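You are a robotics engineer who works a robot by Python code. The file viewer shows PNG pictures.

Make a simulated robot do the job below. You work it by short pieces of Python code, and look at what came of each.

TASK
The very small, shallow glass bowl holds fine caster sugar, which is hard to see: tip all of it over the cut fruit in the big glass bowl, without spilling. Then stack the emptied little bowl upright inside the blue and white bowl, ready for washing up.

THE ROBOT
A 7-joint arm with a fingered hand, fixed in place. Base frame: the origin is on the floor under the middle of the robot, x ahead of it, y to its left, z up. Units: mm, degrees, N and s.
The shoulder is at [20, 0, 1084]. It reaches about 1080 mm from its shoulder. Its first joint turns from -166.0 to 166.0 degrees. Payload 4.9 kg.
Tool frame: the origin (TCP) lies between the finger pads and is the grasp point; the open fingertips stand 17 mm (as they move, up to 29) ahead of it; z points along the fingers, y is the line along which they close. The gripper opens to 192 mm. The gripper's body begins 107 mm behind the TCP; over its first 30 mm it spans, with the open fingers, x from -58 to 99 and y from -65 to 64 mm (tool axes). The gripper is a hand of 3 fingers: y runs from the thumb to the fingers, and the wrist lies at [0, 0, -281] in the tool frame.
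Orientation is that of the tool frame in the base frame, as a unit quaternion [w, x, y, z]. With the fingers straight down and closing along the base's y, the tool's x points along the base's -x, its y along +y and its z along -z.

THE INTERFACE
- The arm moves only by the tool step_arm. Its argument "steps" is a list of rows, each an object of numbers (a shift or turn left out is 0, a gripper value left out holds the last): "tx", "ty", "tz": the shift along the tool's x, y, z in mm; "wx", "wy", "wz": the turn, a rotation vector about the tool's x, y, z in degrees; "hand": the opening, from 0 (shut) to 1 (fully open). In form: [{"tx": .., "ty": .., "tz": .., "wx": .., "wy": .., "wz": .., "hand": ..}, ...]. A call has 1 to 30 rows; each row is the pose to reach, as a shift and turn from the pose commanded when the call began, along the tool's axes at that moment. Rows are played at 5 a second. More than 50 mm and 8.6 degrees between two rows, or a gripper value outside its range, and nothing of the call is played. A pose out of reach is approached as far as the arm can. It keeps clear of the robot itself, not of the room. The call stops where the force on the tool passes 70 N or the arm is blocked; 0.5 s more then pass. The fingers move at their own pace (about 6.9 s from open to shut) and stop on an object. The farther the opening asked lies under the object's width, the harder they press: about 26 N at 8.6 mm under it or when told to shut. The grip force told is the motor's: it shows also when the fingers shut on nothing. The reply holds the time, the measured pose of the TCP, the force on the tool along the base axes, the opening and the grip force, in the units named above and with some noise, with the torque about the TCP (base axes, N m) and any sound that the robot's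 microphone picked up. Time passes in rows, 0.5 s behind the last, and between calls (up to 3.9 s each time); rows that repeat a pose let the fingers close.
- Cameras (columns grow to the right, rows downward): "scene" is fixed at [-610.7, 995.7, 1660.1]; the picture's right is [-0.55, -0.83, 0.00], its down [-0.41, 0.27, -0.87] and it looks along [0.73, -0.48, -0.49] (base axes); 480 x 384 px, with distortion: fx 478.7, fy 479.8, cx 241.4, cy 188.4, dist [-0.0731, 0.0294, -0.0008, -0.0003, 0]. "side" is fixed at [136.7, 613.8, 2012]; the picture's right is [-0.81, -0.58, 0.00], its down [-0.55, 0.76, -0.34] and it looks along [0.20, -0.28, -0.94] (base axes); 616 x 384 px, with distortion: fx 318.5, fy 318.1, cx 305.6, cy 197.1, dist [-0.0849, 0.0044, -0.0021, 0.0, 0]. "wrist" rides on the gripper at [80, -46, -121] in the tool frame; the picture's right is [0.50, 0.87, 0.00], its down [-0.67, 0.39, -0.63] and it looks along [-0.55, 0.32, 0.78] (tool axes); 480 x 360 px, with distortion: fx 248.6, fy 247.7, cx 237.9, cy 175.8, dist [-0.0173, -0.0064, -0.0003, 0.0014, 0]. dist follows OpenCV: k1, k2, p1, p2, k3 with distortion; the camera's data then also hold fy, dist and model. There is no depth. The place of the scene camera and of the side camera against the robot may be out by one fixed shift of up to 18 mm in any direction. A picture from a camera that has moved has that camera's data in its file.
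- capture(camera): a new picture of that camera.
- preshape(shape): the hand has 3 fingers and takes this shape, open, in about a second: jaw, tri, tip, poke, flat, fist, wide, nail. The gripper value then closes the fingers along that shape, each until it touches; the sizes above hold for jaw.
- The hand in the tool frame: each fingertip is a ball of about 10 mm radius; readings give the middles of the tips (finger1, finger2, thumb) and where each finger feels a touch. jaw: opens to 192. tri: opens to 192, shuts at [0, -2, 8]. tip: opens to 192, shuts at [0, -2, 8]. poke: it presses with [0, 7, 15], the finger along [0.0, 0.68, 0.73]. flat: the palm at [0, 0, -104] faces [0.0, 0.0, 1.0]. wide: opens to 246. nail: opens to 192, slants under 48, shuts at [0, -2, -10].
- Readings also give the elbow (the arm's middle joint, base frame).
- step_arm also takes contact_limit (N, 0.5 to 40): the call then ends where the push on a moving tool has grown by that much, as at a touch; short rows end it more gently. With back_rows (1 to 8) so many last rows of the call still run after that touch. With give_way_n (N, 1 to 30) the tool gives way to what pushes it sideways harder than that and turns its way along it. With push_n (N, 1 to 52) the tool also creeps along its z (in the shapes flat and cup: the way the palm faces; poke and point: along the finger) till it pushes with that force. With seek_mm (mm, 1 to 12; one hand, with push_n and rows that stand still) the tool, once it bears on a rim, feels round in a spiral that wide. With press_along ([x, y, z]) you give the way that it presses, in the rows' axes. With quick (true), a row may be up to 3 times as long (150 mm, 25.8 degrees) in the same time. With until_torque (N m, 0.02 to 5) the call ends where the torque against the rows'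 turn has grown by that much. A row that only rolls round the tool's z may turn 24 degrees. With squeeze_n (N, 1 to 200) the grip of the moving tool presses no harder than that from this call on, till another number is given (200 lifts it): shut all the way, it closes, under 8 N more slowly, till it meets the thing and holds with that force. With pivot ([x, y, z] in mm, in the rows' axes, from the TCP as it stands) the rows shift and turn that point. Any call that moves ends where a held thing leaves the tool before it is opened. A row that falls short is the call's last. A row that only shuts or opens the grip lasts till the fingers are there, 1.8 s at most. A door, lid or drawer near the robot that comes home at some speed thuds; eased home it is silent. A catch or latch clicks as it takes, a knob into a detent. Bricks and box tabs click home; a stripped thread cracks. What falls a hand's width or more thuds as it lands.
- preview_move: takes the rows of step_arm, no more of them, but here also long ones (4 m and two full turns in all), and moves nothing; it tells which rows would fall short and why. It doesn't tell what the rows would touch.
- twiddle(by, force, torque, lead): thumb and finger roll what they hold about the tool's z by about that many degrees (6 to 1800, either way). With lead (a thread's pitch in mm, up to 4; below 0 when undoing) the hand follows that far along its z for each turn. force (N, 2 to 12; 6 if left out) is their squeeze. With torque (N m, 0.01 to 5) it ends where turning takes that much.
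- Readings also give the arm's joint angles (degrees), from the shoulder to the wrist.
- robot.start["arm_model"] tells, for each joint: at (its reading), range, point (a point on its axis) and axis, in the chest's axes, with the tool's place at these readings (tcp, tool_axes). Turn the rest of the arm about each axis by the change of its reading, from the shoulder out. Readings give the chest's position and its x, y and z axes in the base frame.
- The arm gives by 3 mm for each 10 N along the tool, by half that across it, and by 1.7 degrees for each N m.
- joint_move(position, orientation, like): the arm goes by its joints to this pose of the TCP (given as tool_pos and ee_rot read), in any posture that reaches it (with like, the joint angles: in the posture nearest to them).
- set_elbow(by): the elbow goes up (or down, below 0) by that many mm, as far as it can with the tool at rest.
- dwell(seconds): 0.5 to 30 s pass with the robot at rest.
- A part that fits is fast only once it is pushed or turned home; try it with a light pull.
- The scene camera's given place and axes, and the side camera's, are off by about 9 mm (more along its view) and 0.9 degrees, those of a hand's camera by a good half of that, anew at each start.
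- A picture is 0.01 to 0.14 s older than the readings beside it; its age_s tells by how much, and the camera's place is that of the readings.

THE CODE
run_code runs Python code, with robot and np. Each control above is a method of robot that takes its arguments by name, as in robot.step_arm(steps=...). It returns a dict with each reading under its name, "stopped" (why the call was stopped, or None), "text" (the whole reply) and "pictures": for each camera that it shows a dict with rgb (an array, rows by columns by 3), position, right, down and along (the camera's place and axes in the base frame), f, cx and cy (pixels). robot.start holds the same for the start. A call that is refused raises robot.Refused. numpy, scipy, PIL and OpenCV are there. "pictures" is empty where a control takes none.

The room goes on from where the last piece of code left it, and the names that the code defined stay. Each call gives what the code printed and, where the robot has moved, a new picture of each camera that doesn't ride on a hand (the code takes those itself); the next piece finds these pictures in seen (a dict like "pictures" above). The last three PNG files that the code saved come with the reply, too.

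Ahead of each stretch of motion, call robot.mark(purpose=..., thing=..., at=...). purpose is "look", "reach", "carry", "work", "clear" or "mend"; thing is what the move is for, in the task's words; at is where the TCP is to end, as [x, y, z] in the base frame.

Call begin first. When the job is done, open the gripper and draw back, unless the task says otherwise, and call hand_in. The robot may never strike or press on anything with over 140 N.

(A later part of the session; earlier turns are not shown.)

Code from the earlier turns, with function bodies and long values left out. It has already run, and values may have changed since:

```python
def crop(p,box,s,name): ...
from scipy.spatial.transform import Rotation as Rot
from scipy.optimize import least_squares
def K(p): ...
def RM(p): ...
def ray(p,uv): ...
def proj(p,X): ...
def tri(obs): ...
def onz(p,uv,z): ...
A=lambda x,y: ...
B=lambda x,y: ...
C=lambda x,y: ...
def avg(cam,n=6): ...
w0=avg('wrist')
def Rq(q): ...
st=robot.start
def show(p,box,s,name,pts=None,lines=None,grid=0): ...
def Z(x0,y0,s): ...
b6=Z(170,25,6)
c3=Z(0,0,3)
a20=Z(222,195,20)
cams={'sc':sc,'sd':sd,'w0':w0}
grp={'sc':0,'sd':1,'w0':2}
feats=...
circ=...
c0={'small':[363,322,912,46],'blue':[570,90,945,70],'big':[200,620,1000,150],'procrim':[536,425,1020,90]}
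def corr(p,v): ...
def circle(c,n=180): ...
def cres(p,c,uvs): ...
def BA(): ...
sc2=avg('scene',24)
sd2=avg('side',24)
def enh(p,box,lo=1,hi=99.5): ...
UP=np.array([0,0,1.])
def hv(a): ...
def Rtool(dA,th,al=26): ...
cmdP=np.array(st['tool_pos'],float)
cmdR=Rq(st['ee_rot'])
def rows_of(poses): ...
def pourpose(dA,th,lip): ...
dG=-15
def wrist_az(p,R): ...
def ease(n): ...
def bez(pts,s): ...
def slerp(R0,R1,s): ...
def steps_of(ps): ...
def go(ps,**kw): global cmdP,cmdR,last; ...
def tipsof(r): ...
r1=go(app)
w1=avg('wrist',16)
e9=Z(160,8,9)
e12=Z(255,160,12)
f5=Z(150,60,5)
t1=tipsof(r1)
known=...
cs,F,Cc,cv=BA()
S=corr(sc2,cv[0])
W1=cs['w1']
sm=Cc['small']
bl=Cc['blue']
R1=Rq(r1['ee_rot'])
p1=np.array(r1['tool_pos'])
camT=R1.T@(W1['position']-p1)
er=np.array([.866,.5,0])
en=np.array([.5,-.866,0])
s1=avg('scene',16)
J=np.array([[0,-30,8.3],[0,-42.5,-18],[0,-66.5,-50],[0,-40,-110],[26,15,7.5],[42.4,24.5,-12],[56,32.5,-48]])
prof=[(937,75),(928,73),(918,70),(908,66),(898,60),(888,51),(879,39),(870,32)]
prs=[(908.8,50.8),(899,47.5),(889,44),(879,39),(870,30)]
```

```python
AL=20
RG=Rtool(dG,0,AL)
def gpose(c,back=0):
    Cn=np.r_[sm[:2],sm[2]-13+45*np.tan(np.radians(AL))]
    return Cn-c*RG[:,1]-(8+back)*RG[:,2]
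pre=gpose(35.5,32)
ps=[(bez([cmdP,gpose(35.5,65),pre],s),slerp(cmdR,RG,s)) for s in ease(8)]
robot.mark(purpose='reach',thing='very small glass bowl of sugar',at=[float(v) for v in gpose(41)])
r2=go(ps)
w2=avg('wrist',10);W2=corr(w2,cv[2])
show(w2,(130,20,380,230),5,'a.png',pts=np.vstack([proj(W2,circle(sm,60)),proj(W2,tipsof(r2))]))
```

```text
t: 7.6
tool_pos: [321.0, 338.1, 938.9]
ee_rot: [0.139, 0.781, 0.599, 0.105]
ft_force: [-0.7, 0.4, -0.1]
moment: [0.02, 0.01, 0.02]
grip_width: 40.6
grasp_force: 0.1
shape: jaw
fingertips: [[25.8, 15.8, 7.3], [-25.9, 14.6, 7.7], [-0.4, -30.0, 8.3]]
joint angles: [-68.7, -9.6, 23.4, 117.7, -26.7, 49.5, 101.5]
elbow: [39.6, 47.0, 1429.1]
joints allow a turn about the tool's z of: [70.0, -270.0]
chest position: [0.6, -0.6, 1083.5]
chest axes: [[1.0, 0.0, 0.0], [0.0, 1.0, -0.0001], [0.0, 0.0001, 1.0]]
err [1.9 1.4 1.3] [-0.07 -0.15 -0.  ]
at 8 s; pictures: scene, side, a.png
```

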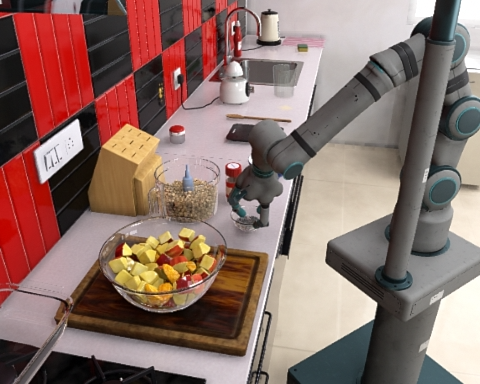

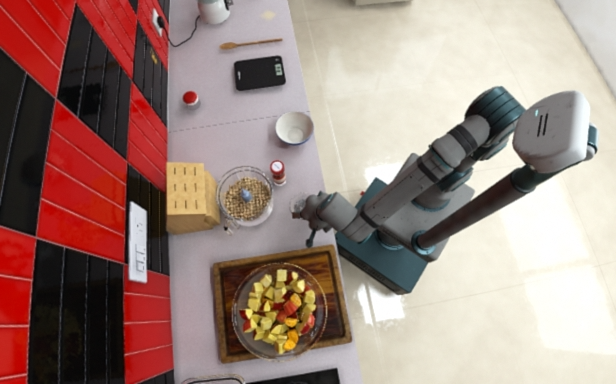

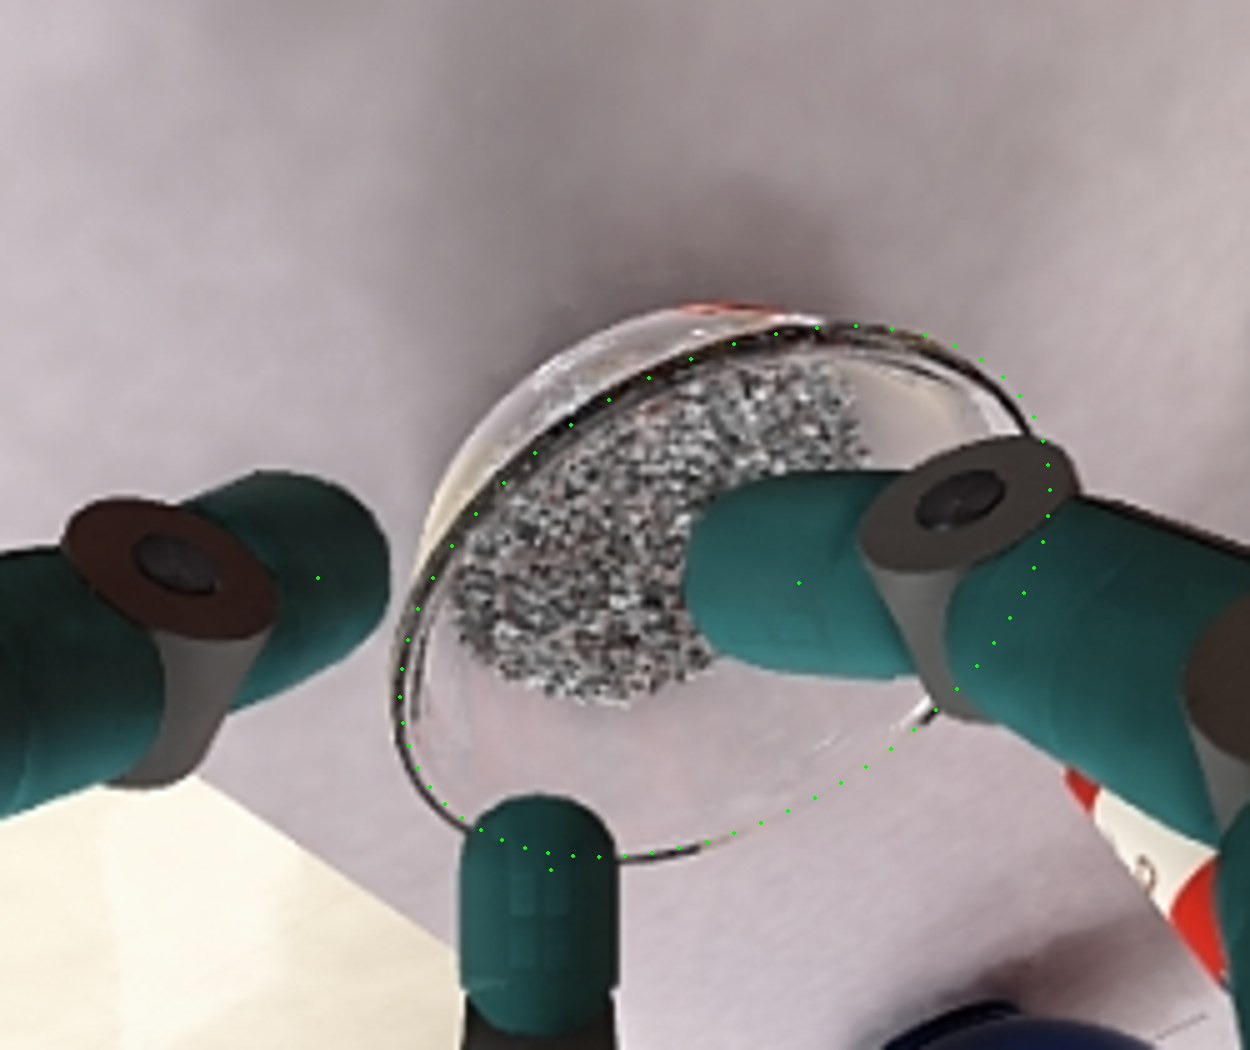

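```python
cmdP=cmdP+np.array([1.5,1.4,0.8])
g5=Z(130,20,5)
cams['w2']=w2;grp['w2']=2
circ['small'].append(('w2',[g5(*q) for q in [(396,700),(415,775),(460,824),(630,860),(700,849),(930,715),(1027,430),(980,368),(900,332),(830,327),(700,355),(600,403),(500,485),(430,570)]]))
cs,F,Cc,cv=BA()
S=corr(sc2,cv[0]);D=corr(sd2,cv[1]);W2=cs['w2'];sm=Cc['small'];bl=Cc['blue'];bg=Cc['big']
prs=[(sm[2],50.8),(sm[2]-10,47.5),(sm[2]-20,44),(sm[2]-30,39),(870,30)]
show(w2,(195,65,350,205),8,'a.png',pts=np.vstack([proj(W2,circle([sm[0],sm[1],z,r],80)) for z,r in prs]))
for b in [32,13,0]:
    T=gpose(35.5,b)+np.array(r2['fingertips'])@RG.T
    print(b,np.c_[np.linalg.norm(T[:,:2]-sm[:2],axis=1),T[:,2]].round(1).tolist())
```

```text
cost 56.562315931342894 273 
 [[-4.95 -5.05 10.56  0.34 -0.31  0.14]
 [-6.64 -0.75  7.1   0.28  0.02  0.1 ]
 [-0.66 -2.13 11.93  1.02 -0.09 -0.02]]
disp [ 829.3 -132.6  888.3] [1.9 1.3 2.3]
logo [954.4  -7.4 887.4] [2.7 1.4 2.8]
btn [ 868.2 -170.8  890.9] [2.2 1.4 2.5]
spoonend [ 934.2 -296.   875.2] [3.  2.1 3. ]
spoontip [1139.3  -84.2  881.5] [4.2 1.8 3.6]
redjar [1024.2  217.4  923.2] [2.7 1.7 2.7]
spice [506.4 284.2 995.8] [3.1 2.5 3.4]
seam [595.4 -44.6 868.4] [1.1 1.1 2.2]
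proc [ 539.   425.2 1024.3] [3.3 2.2 3.3]
board1 [196.1 379.  897.5] [2.5 2.3 3.4]
board2 [-35.2 604.6 897.4] [2.8 2.2 3.7]
small [363.3 324.8 909.6  50.6] [1.1 1.1 1.5 0.3]
blue [574.9  89.1 937.6  73.6] [0.6 0.6 1.1 0.4]
big [ 208.9  659.8 1014.2  140.3] [2.1 1.5 2.5 0.7]
procrim [ 538.7  425.1 1001.7   95. ] [2.8 2.1 2.6 1.1]
sugar [365.6 322.3 879.7  36.6] [1.6 1.6 2.9 0.6]
32 [[39.3, 937.0], [40.2, 936.2], [72.4, 920.4]]
13 [[34.7, 919.1], [35.4, 918.3], [65.9, 902.5]]
0 [[31.9, 906.9], [32.6, 906.1], [61.4, 890.3]]
at 8 s; pictures: a.png
```

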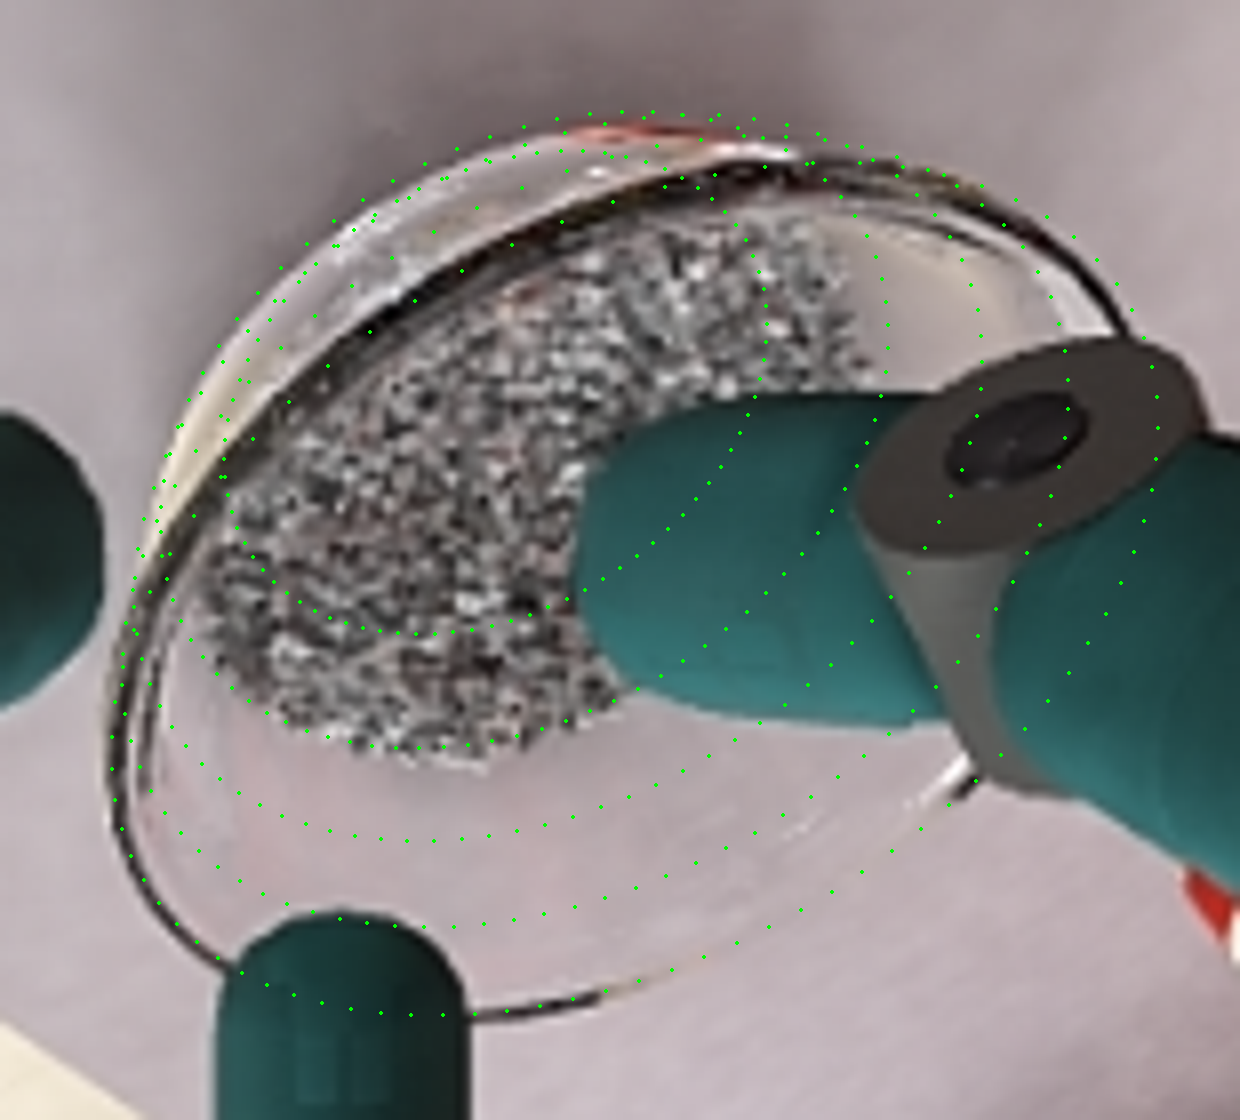

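```python
robot.mark(purpose='reach',thing='very small glass bowl of sugar',at=[float(v) for v in gpose(40.5,-1)])
ps=[(gpose(35.5,28),RG,.21),(gpose(35.5,20),RG,.21),(gpose(35.5,11),RG,.21),(gpose(36,4),RG,.19),(gpose(37.5,0),RG,.165),(gpose(39,-1),RG,.14),(gpose(40.5,-1),RG,.115),(gpose(40.5,-1),RG,0)]
r3=go(ps)
w3=avg('wrist',10);W3=corr(w3,cv[2])
show(w3,(130,40,400,260),5,'a.png',pts=np.vstack([proj(W3,circle(sm,60)),proj(W3,tipsof(r3))]))
```

```text
t: 10.1
tool_pos: [322.5, 335.1, 904.9]
ee_rot: [0.139, 0.781, 0.6, 0.106]
ft_force: [-0.2, -0.5, 0.0]
moment: [0.0, 0.01, -0.02]
grip_width: 21.5
grasp_force: 21.9
shape: jaw
fingertips: [[7.6, 4.4, 1.2], [-7.0, 5.5, 0.2], [-0.5, -12.5, 4.1]]
touch: [-, -, [-0.2, -5.3, 3.0]]
joint angles: [-68.0, -7.9, 25.9, 118.3, -28.9, 45.0, 103.9]
elbow: [46.9, 64.9, 1423.9]
joints allow a turn about the tool's z of: [70.0, -270.0]
chest position: [0.6, -0.6, 1083.5]
chest axes: [[1.0, 0.0, 0.0], [0.0, 1.0, -0.0001], [0.0, 0.0001, 1.0]]
err [-1.7 -0.2 -0.8] [-0.13 -0.05 -0.07]
at 10 s; pictures: scene, side, a.png
```

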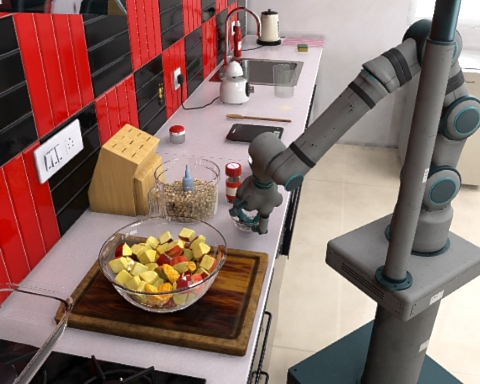

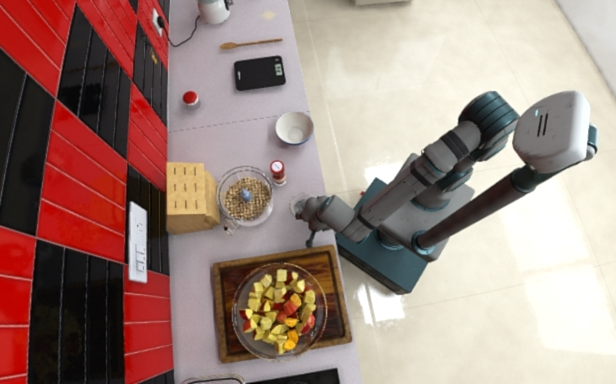

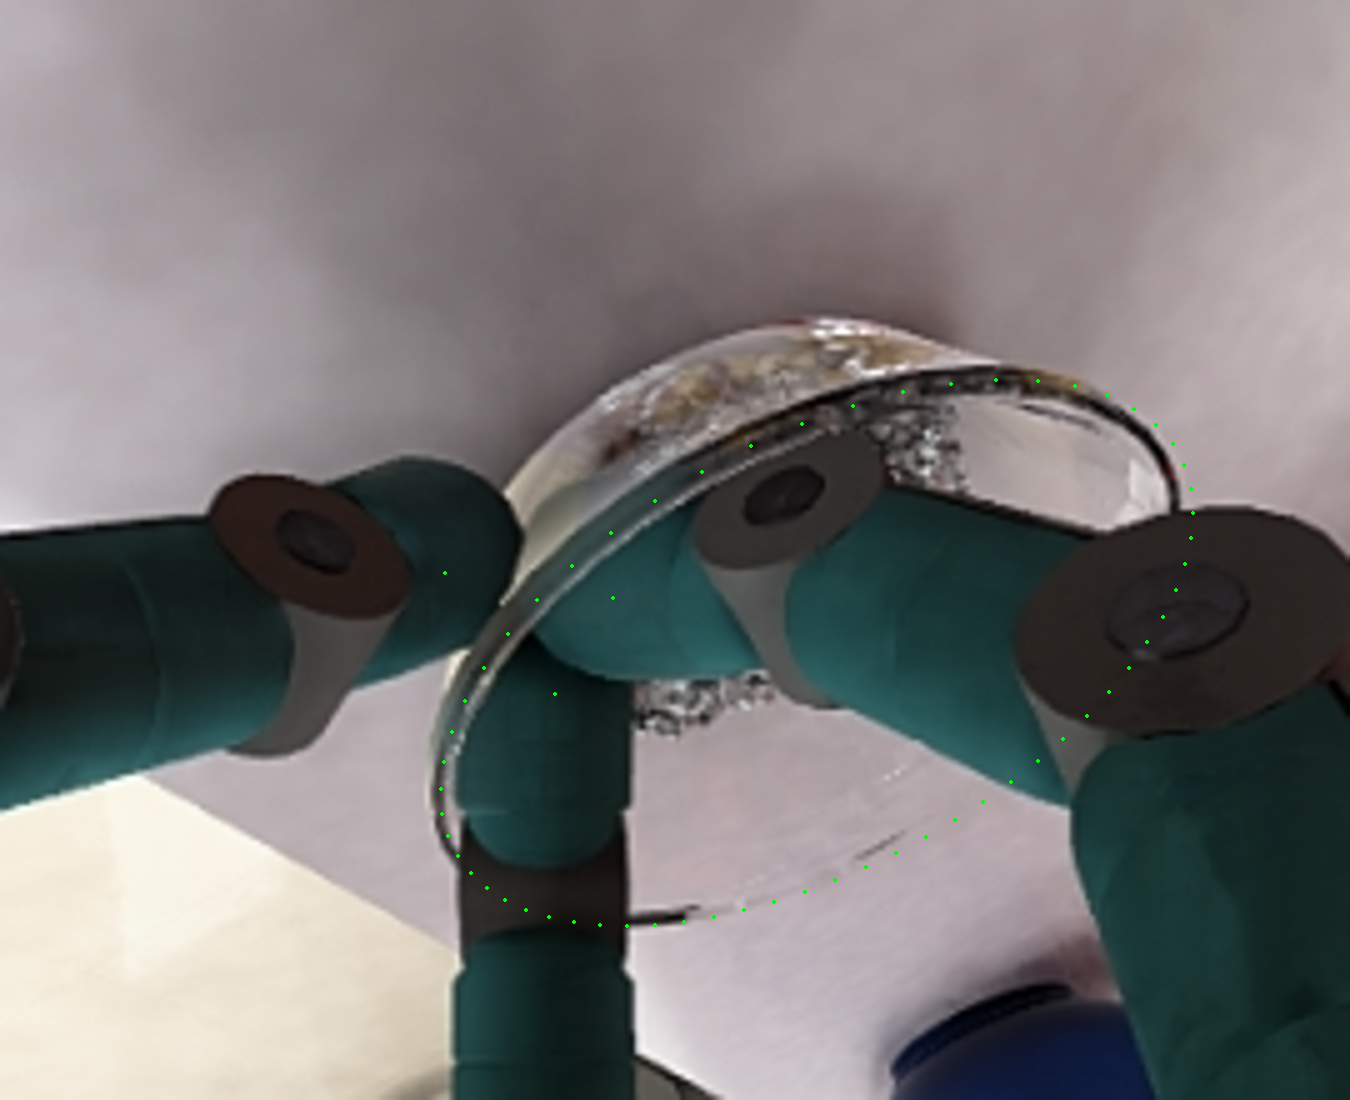

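```python
r3=robot.dwell(seconds=0.5);print(r3['text'])
w3=avg('wrist',10)
# wrist camera in the tool frame
def camtool(wp,r):
    R=Rq(r['ee_rot']);q=dict(wp);q['position']=R.T@(wp['position']-np.array(r['tool_pos']))
    for k in ['right','down','along']: q[k]=R.T@wp[k]
    return q
ct=[camtool(a,b) for a,b in [(w0,st),(w1,r1),(w2,r2),(w3,r3)]]
WT=dict(ct[0])
for k in ['position','right','down','along']: WT[k]=np.mean([c[k] for c in ct],0); print(k,[c[k].round(3) for c in ct])
WT=corr(WT,cv[2])
show(w3,(130,40,400,260),5,'a.png',pts=proj(WT,np.array(r3['fingertips'])))
s3=avg('scene',10);show(s3,(215,180,290,245),13,'b.png')
```

```text
t: 10.6
tool_pos: [322.5, 335.2, 905.0]
ee_rot: [0.139, 0.781, 0.6, 0.106]
ft_force: [-0.2, 1.3, -0.5]
mean force: [-0.31, -0.05, -0.05]
moment: [0.02, 0.04, -0.02]
grip_width: 19.5
grasp_force: 25.3
shape: jaw
fingertips: [[6.8, 5.2, 2.1], [-7.4, 5.1, 2.1], [-0.4, -11.3, 3.6]]
touch: [-, -, [-0.1, -5.3, 3.8]]
joint angles: [-68.0, -7.9, 25.9, 118.3, -28.9, 45.0, 103.9]
elbow: [46.9, 64.9, 1423.9]
chest position: [0.6, -0.6, 1083.5]
chest axes: [[1.0, 0.0, 0.0], [0.0, 1.0, -0.0001], [0.0, 0.0001, 1.0]]
position [array([  80.7,  -45.3, -120.9]), array([  79.861,  -45.253, -122.75 ]), array([  78.811,  -47.151, -121.779]), array([  79.535,  -45.766, -120.082])]
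right [array([0.5  , 0.866, 0.001]), array([ 0.5  ,  0.866, -0.   ]), array([ 0.5  ,  0.866, -0.001]), array([ 0.499,  0.867, -0.001])]
down [array([-0.671,  0.389, -0.631]), array([-0.671,  0.387, -0.633]), array([-0.672,  0.387, -0.631]), array([-0.672,  0.386, -0.631])]
along [array([-0.547,  0.315,  0.776]), array([-0.548,  0.316,  0.774]), array([-0.546,  0.317,  0.775]), array([-0.547,  0.316,  0.775])]
at 11 s; pictures: scene, side, a.png, b.png
```

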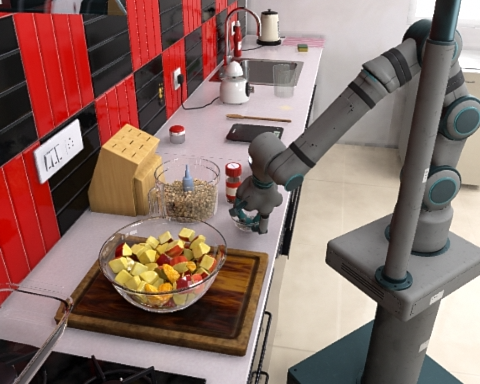

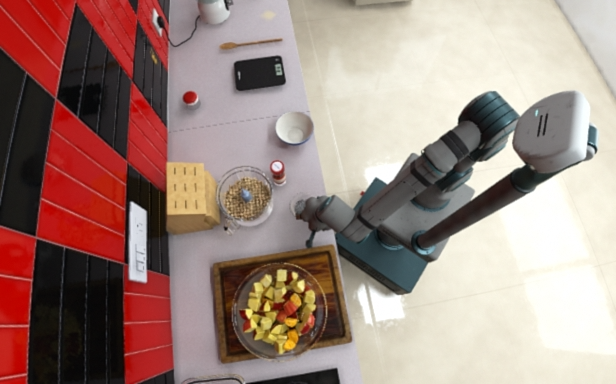

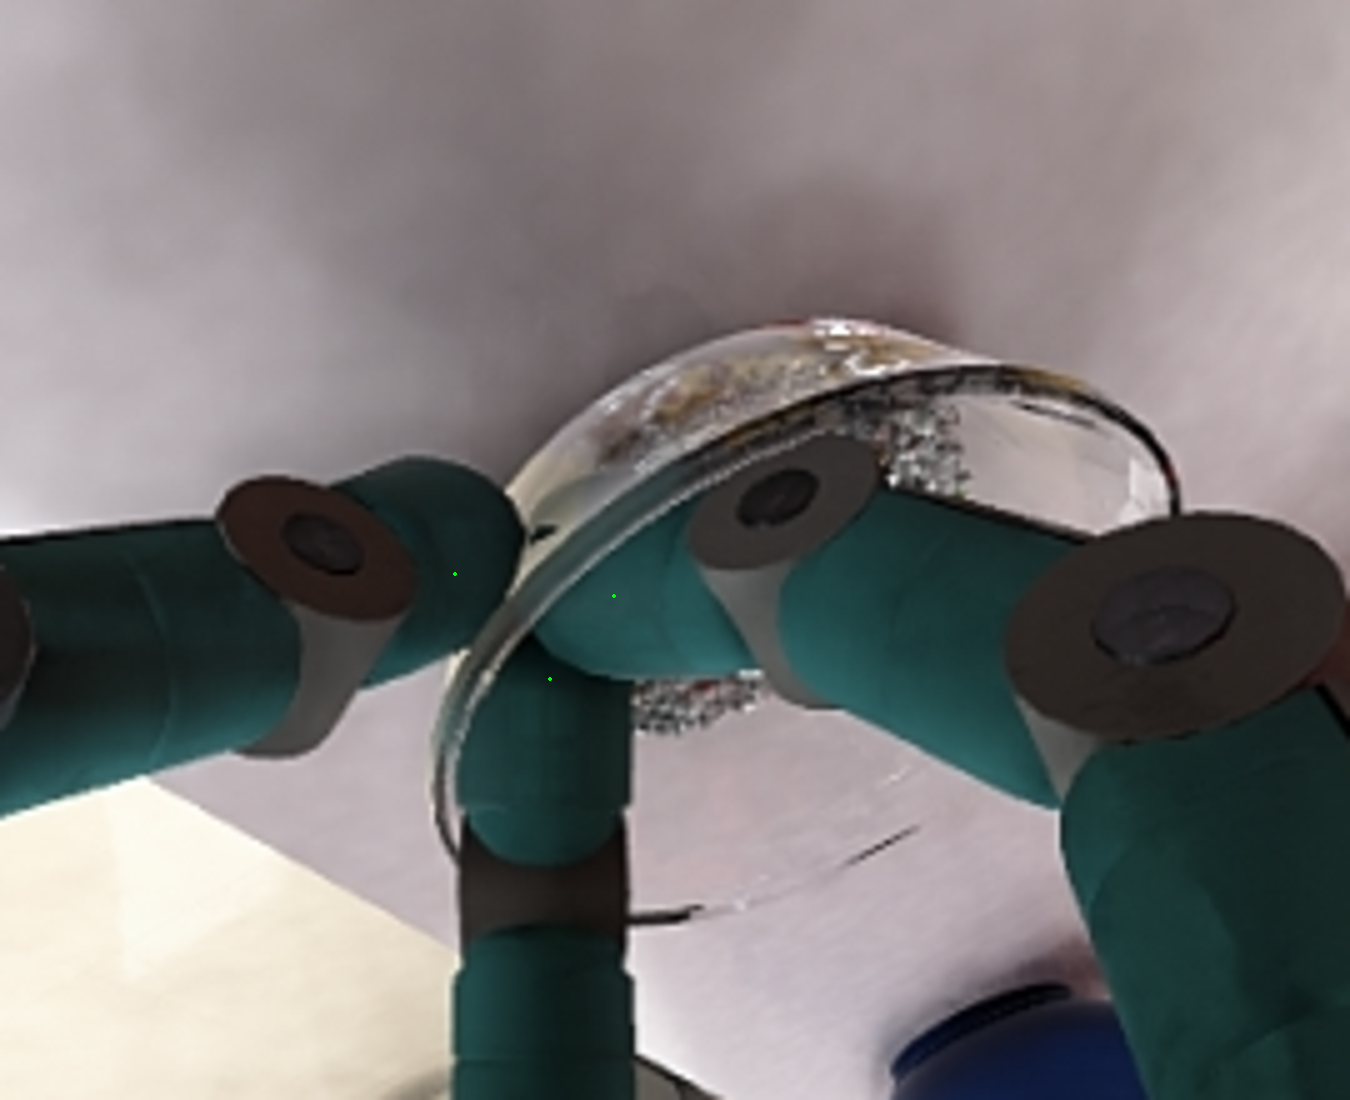

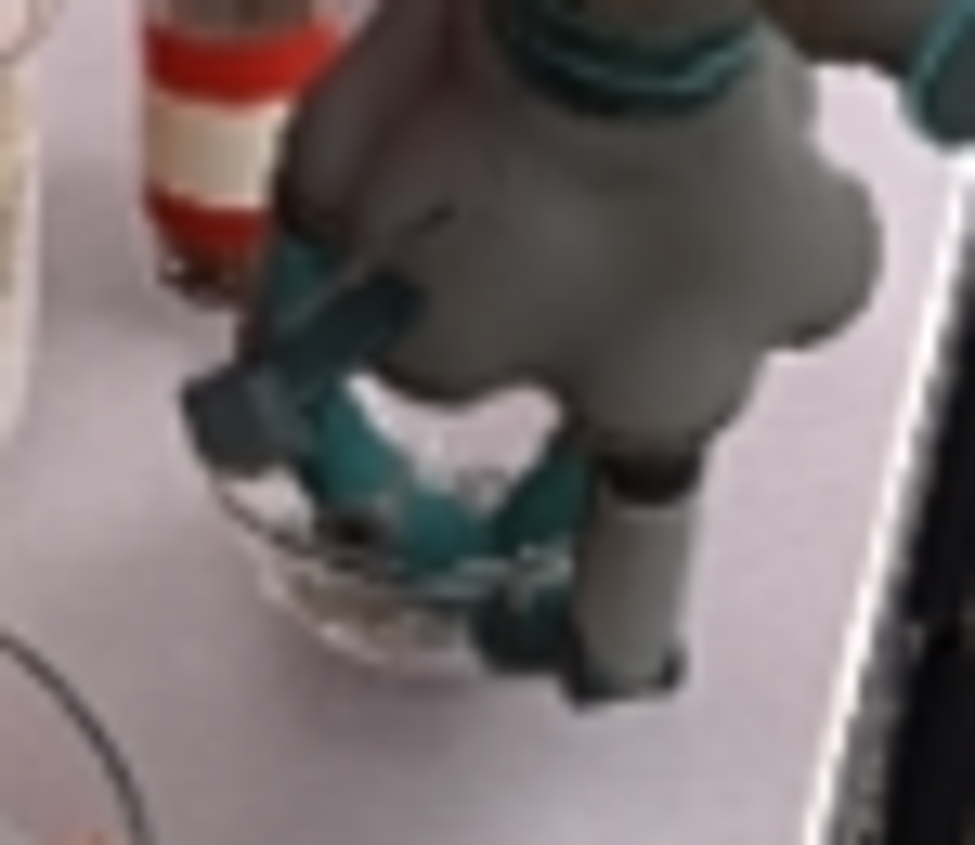

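```python
cmdP=cmdP+np.array([-1.2,-0.1,-0.5])
robot.mark(purpose='carry',thing='very small glass bowl of sugar',at=[float(v) for v in cmdP+[0,0,16]])
r4=go([(cmdP+np.array([0,0,z]),RG) for z in [2,7,12,16]])
w4=avg('wrist',10)
show(w4,(130,40,400,260),5,'a.png')
s4=avg('scene',10);show(s4,(215,180,290,245),13,'b.png')
```

```text
t: 11.7
tool_pos: [322.4, 334.5, 921.0]
ee_rot: [0.138, 0.781, 0.6, 0.105]
ft_force: [1.4, -0.4, -1.0]
moment: [0.02, 0.06, -0.02]
grip_width: 18.6
grasp_force: 25.8
shape: jaw
fingertips: [[6.8, 5.2, 2.1], [-7.4, 5.1, 2.1], [-0.4, -11.3, 3.6]]
touch: [-, -, [0.8, -5.5, 3.4]]
joint angles: [-68.1, -9.0, 24.8, 118.2, -27.7, 47.0, 102.4]
elbow: [39.3, 54.3, 1424.0]
joints allow a turn about the tool's z of: [70.0, -270.0]
chest position: [0.6, -0.6, 1083.5]
chest axes: [[1.0, 0.0, 0.0], [0.0, 1.0, -0.0001], [0.0, 0.0001, 1.0]]
err [-0.6 -0.7 -0.2] [ 0.03 -0.07 -0.08]
at 12 s; pictures: scene, side, a.png, b.png
```

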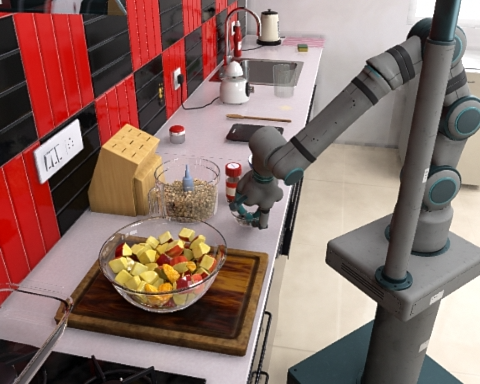

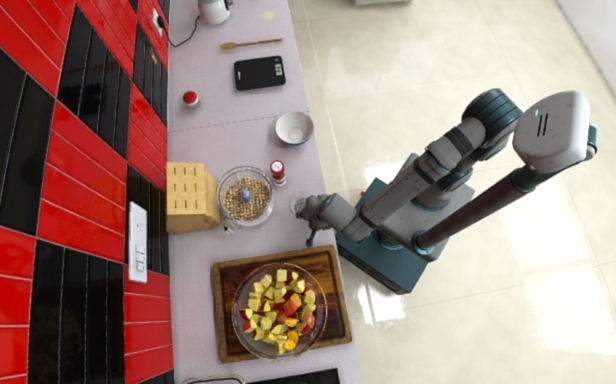

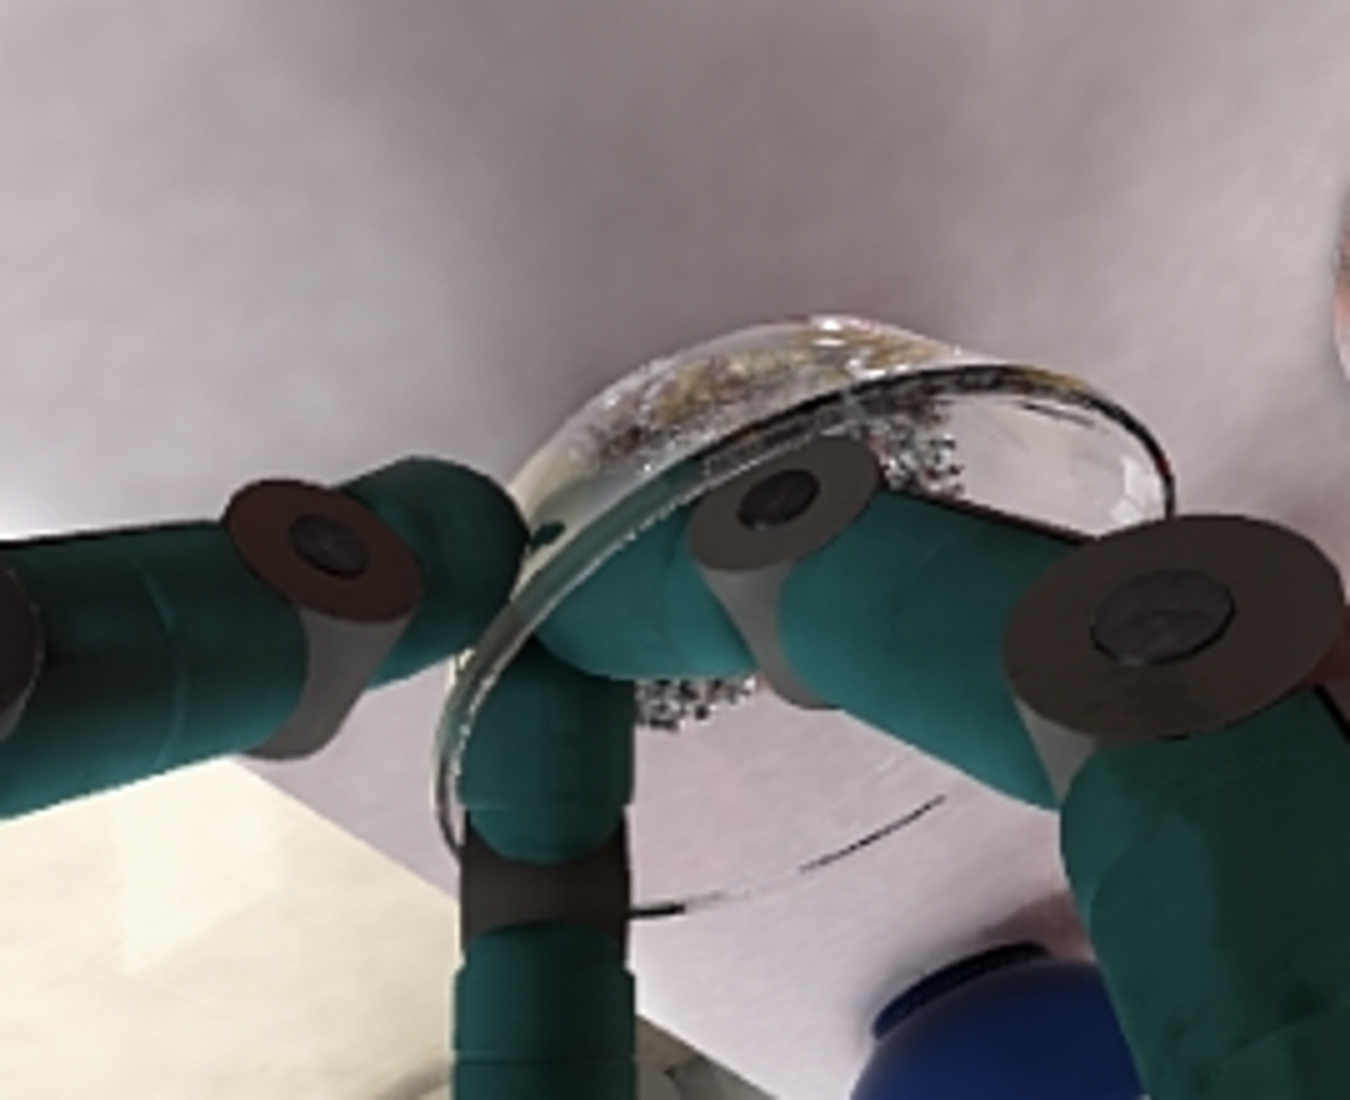

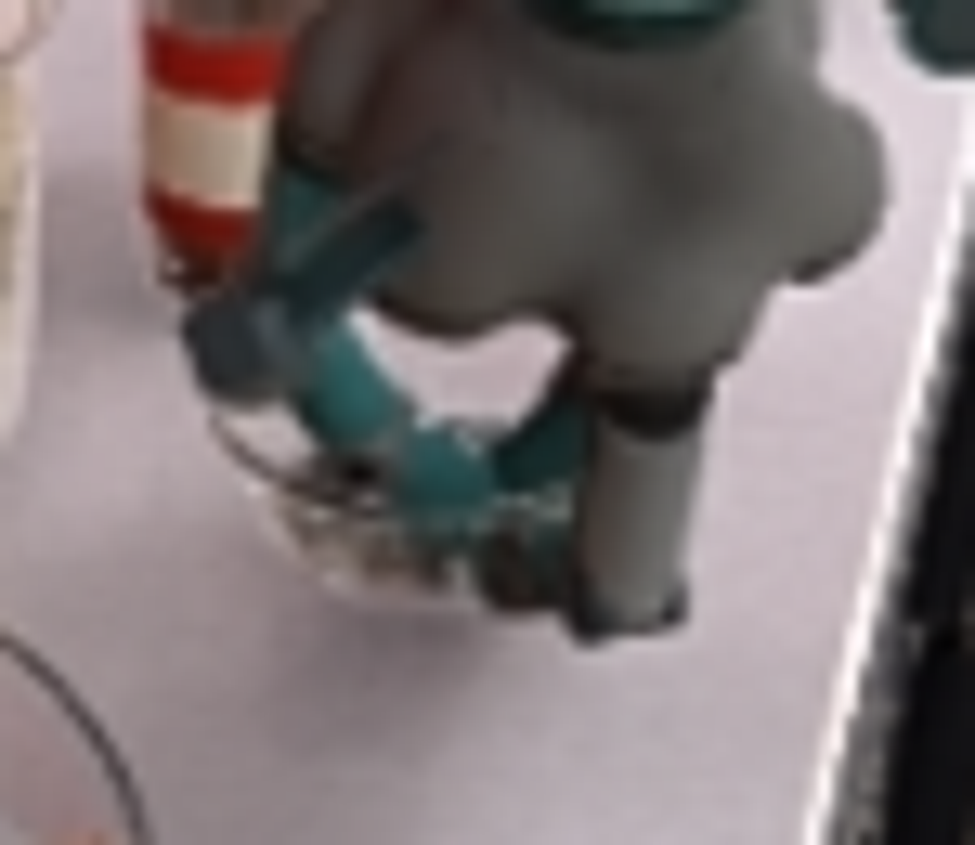

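```python
h5=Z(130,40,5)
def rimpts(v,n=720,r=50.6):
    Rb=Rot.from_rotvec(np.radians([v[3],v[4],0])).as_matrix()
    t=np.linspace(0,2*np.pi,n+1)
    return (v[:3]+np.c_[r*np.cos(t),r*np.sin(t),0*t]@(B0@Rb).T),B0@Rb
B0=RG.T@np.c_[hv(dG),hv(dG+90),UP]   # bowl axes (far side, left, up) in the tool frame
cen0=RG.T@(sm[:3]-np.array(r3['tool_pos']))
def fitrim(uvs):
    uvs=np.array(uvs)
    def res(v):
        u=proj(WT,rimpts(v)[0]);out=[]
        for q in uvs:
            i=np.argmin(((u[:-1]-q)**2).sum(1));t=u[i+1]-u[i];t/=np.linalg.norm(t);e=q-u[i];out.append(e[0]*t[1]-e[1]*t[0])
        return np.r_[out,(v[:3]-cen0)/6,v[3:]/8]
    s=least_squares(res,np.r_[cen0,0,0]);return s.x,np.abs(s.fun[:len(uvs)]).max()
v3,e=fitrim([h5(*q) for q in [(436,780),(453,850),(468,680),(540,578),(620,508),(720,445),(800,405),(900,376),(1000,367),(1090,393),(1150,440),(1177,500),(640,919),(690,914),(850,863),(915,829)]])
v4,e4=fitrim([h5(*q) for q in [(440,780),(455,850),(470,680),(540,582),(620,510),(720,445),(800,405),(900,375),(1000,366),(1090,395),(1150,445),(1172,500),(640,913),(680,908),(810,868),(880,835),(940,800)]])
print(cen0.round(1),v3.round(1),e,v4.round(1),e4)
cenT=v4[:3];BT=rimpts(v4)[1]
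print('near rim',(cenT-50.6*BT[:,0]).round(1),'lip',(cenT+50.6*BT[:,0]).round(1),'up in base',(RG@BT[:,2]).round(3))
```

```text
[ 0.5 41.1 10.1] [-0.3 40.7 11.5 -1.   0.2] 1.0602368107860989 [-0.5 40.7 12.9 -0.8  1.3] 1.512710053366812
near rim [-0.5 -6.4 -5.6] lip [-0.5 87.9 31.3] up in base [0.026 0.008 1.   ]
at 12 s; pictures: none, as the robot has not moved
```

```python
def Bb(dA,th):
    d=hv(dA);t=np.radians(th)
    return np.c_[np.cos(t)*d-np.sin(t)*UP,hv(dA+90),np.cos(t)*UP+np.sin(t)*d]
def bypt(pt,dA,th,loc=(50.6,0,0)):
    R=Bb(dA,th)@BT.T
    return np.array(pt,float)-R@(cenT+BT@np.array(loc,float)),R
SP=[(50.8,0),(47.3,-10),(43.5,-20),(38,-30),(28,-39.5)]
def bowlpts(p,R):
    t=np.linspace(0,2*np.pi,48,endpoint=False)
    L=np.vstack([np.c_[r*np.cos(t),r*np.sin(t),z+0*t] for r,z in SP])
    return p+(cenT+L@BT.T)@R.T
HS=[([0,-12,4],11),([0,-28,-20],14),([0,-55,-52],17),([48,28,-50],16),([-48,28,-50],16),([80,-46,-121],30),([0,0,-135],66),([0,0,-210],45),([0,0,-281],60)]
def disk(c,z=None):
    return np.vstack([circle([c[0],c[1],c[2] if z is None else z,c[3]*f],90) for f in np.linspace(0,1,14)])
OBS={'bigrim':circle(bg,360),'fruit':disk([bg[0],bg[1],1005,125]),'proc':np.vstack([circle(Cc['procrim']),F['proc']]),'spice':disk([*F['spice'],24]),'knife':np.linspace([569,563,1047],[694,437,1049],30),'blue':circle(bl,360)}
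def clear(ps):
    out={}
    for k,O in OBS.items():
        hb=[min(np.linalg.norm(O-(q[0]+q[1]@np.array(c)),axis=1).min()-r for c,r in HS) for q in ps]
        bb=[np.linalg.norm(O[:,None]-bowlpts(q[0],q[1])[None],axis=2).min() for q in ps]
        out[k]=(round(min(hb)),round(min(bb)))
    return out
sstep=lambda x:(lambda t:t*t*(3-2*t))(np.clip(x,0,1))
dP=-45
lip0=cmdP+cmdR@(cenT+50.6*BT[:,0])
lip1=np.r_[bg[:2],1056]+18*hv(dP)
dR=(Bb(dG,0)@BT.T).T@cmdR
carry=[]
for s in ease(20):
    p,R=bypt(bez([lip0,lip0+[-8,10,170],[345,500,1125],lip1],s),dG+(dP-dG)*s,35*np.clip((s-.6)/.4,0,1)**1.5)
    l=p+R@(cenT+50.6*BT[:,0]);R=R@slerp(dR,np.eye(3),sstep(s*3))
    carry.append((l-R@(cenT+50.6*BT[:,0]),R))
def pourp(th):
    o=np.interp(th,[35,60,85,120],[18,-5,-15,-5]);z=np.interp(th,[35,50,65,100,120],[1056,1042,1033,1033,1042])
    return bypt(np.r_[bg[:2],z]+o*hv(dP),dP,th)
pour=[pourp(t) for t in np.linspace(40,120,9)]
print(steps_of(carry),clear(carry),clear(pour))
print([wrist_az(*q) for q in carry+pour])
print(robot.preview_move(steps=rows_of(carry+pour))['text'])
```

```text
(np.float64(37.700501832068966), np.float64(6.003329565909556)) {'bigrim': (52, 37), 'fruit': (65, 32), 'proc': (88, 53), 'spice': (148, 83), 'knife': (254, 227), 'blue': (238, 192)} {'bigrim': (29, 84), 'fruit': (44, 27), 'proc': (21, 291), 'spice': (107, 430), 'knife': (133, 329), 'blue': (273, 588)}
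[(60, 431), (60, 436), (60, 444), (61, 456), (62, 472), (64, 492), (66, 516), (68, 543), (70, 573), (72, 605), (74, 637), (76, 668), (76, 696), (76, 718), (76, 733), (75, 741), (75, 744), (74, 744), (74, 743), (74, 742), (72, 730), (68, 705), (65, 681), (60, 658), (57, 638), (53, 620), (50, 607), (48, 600), (47, 597)]
every row is in reach
fingertips at the last pose, as now bent (base frame): [[240.0, 639.0, 1119.0], [230.0, 629.0, 1119.0], [236.0, 633.0, 1136.0]]
at 12 s; pictures: scene, side
```

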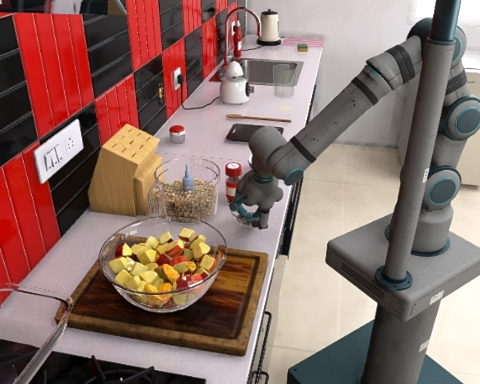

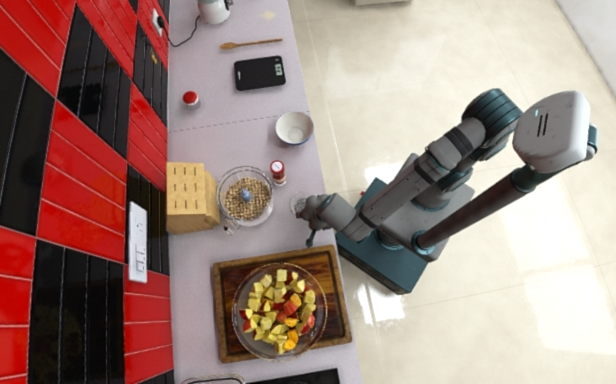

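```python
robot.mark(purpose='carry',thing='very small glass bowl of sugar',at=[float(v) for v in carry[-1][0]])
r5=go(carry)
w5=avg('wrist',8)
show(w5,(0,0,480,360),3,'a.png',pts=proj(WT,rimpts(v4,60)[0]))
s5=avg('scene',8);show(s5,(80,130,260,320),5,'b.png')
d5=avg('side',8);show(d5,(210,240,350,380),6,'c.png')
```

```text
t: 16.2
tool_pos: [168.4, 701.3, 1105.8]
ee_rot: [-0.11, 0.919, 0.377, -0.042]
ft_force: [-0.3, -0.1, -0.3]
moment: [0.04, 0.01, -0.01]
grip_width: 18.6
grasp_force: 25.1
shape: jaw
fingertips: [[6.8, 5.2, 2.1], [-7.4, 5.1, 2.1], [-0.4, -11.3, 3.6]]
touch: [-, -, [-0.3, -4.5, 4.0]]
joint angles: [-79.2, 37.6, 2.3, 48.4, 10.9, 83.7, 124.1]
elbow: [67.4, 252.1, 1340.1]
joints allow a turn about the tool's z of: [40.0, -290.0]
chest position: [0.6, -0.6, 1083.5]
chest axes: [[1.0, 0.0, 0.0], [0.0, 1.0, -0.0001], [0.0, 0.0001, 1.0]]
err [ 1.5 -1.3 -1.3] [-0.16 -0.34  0.05]
at 16 s; pictures: scene, side, a.png, b.png, c.png
```

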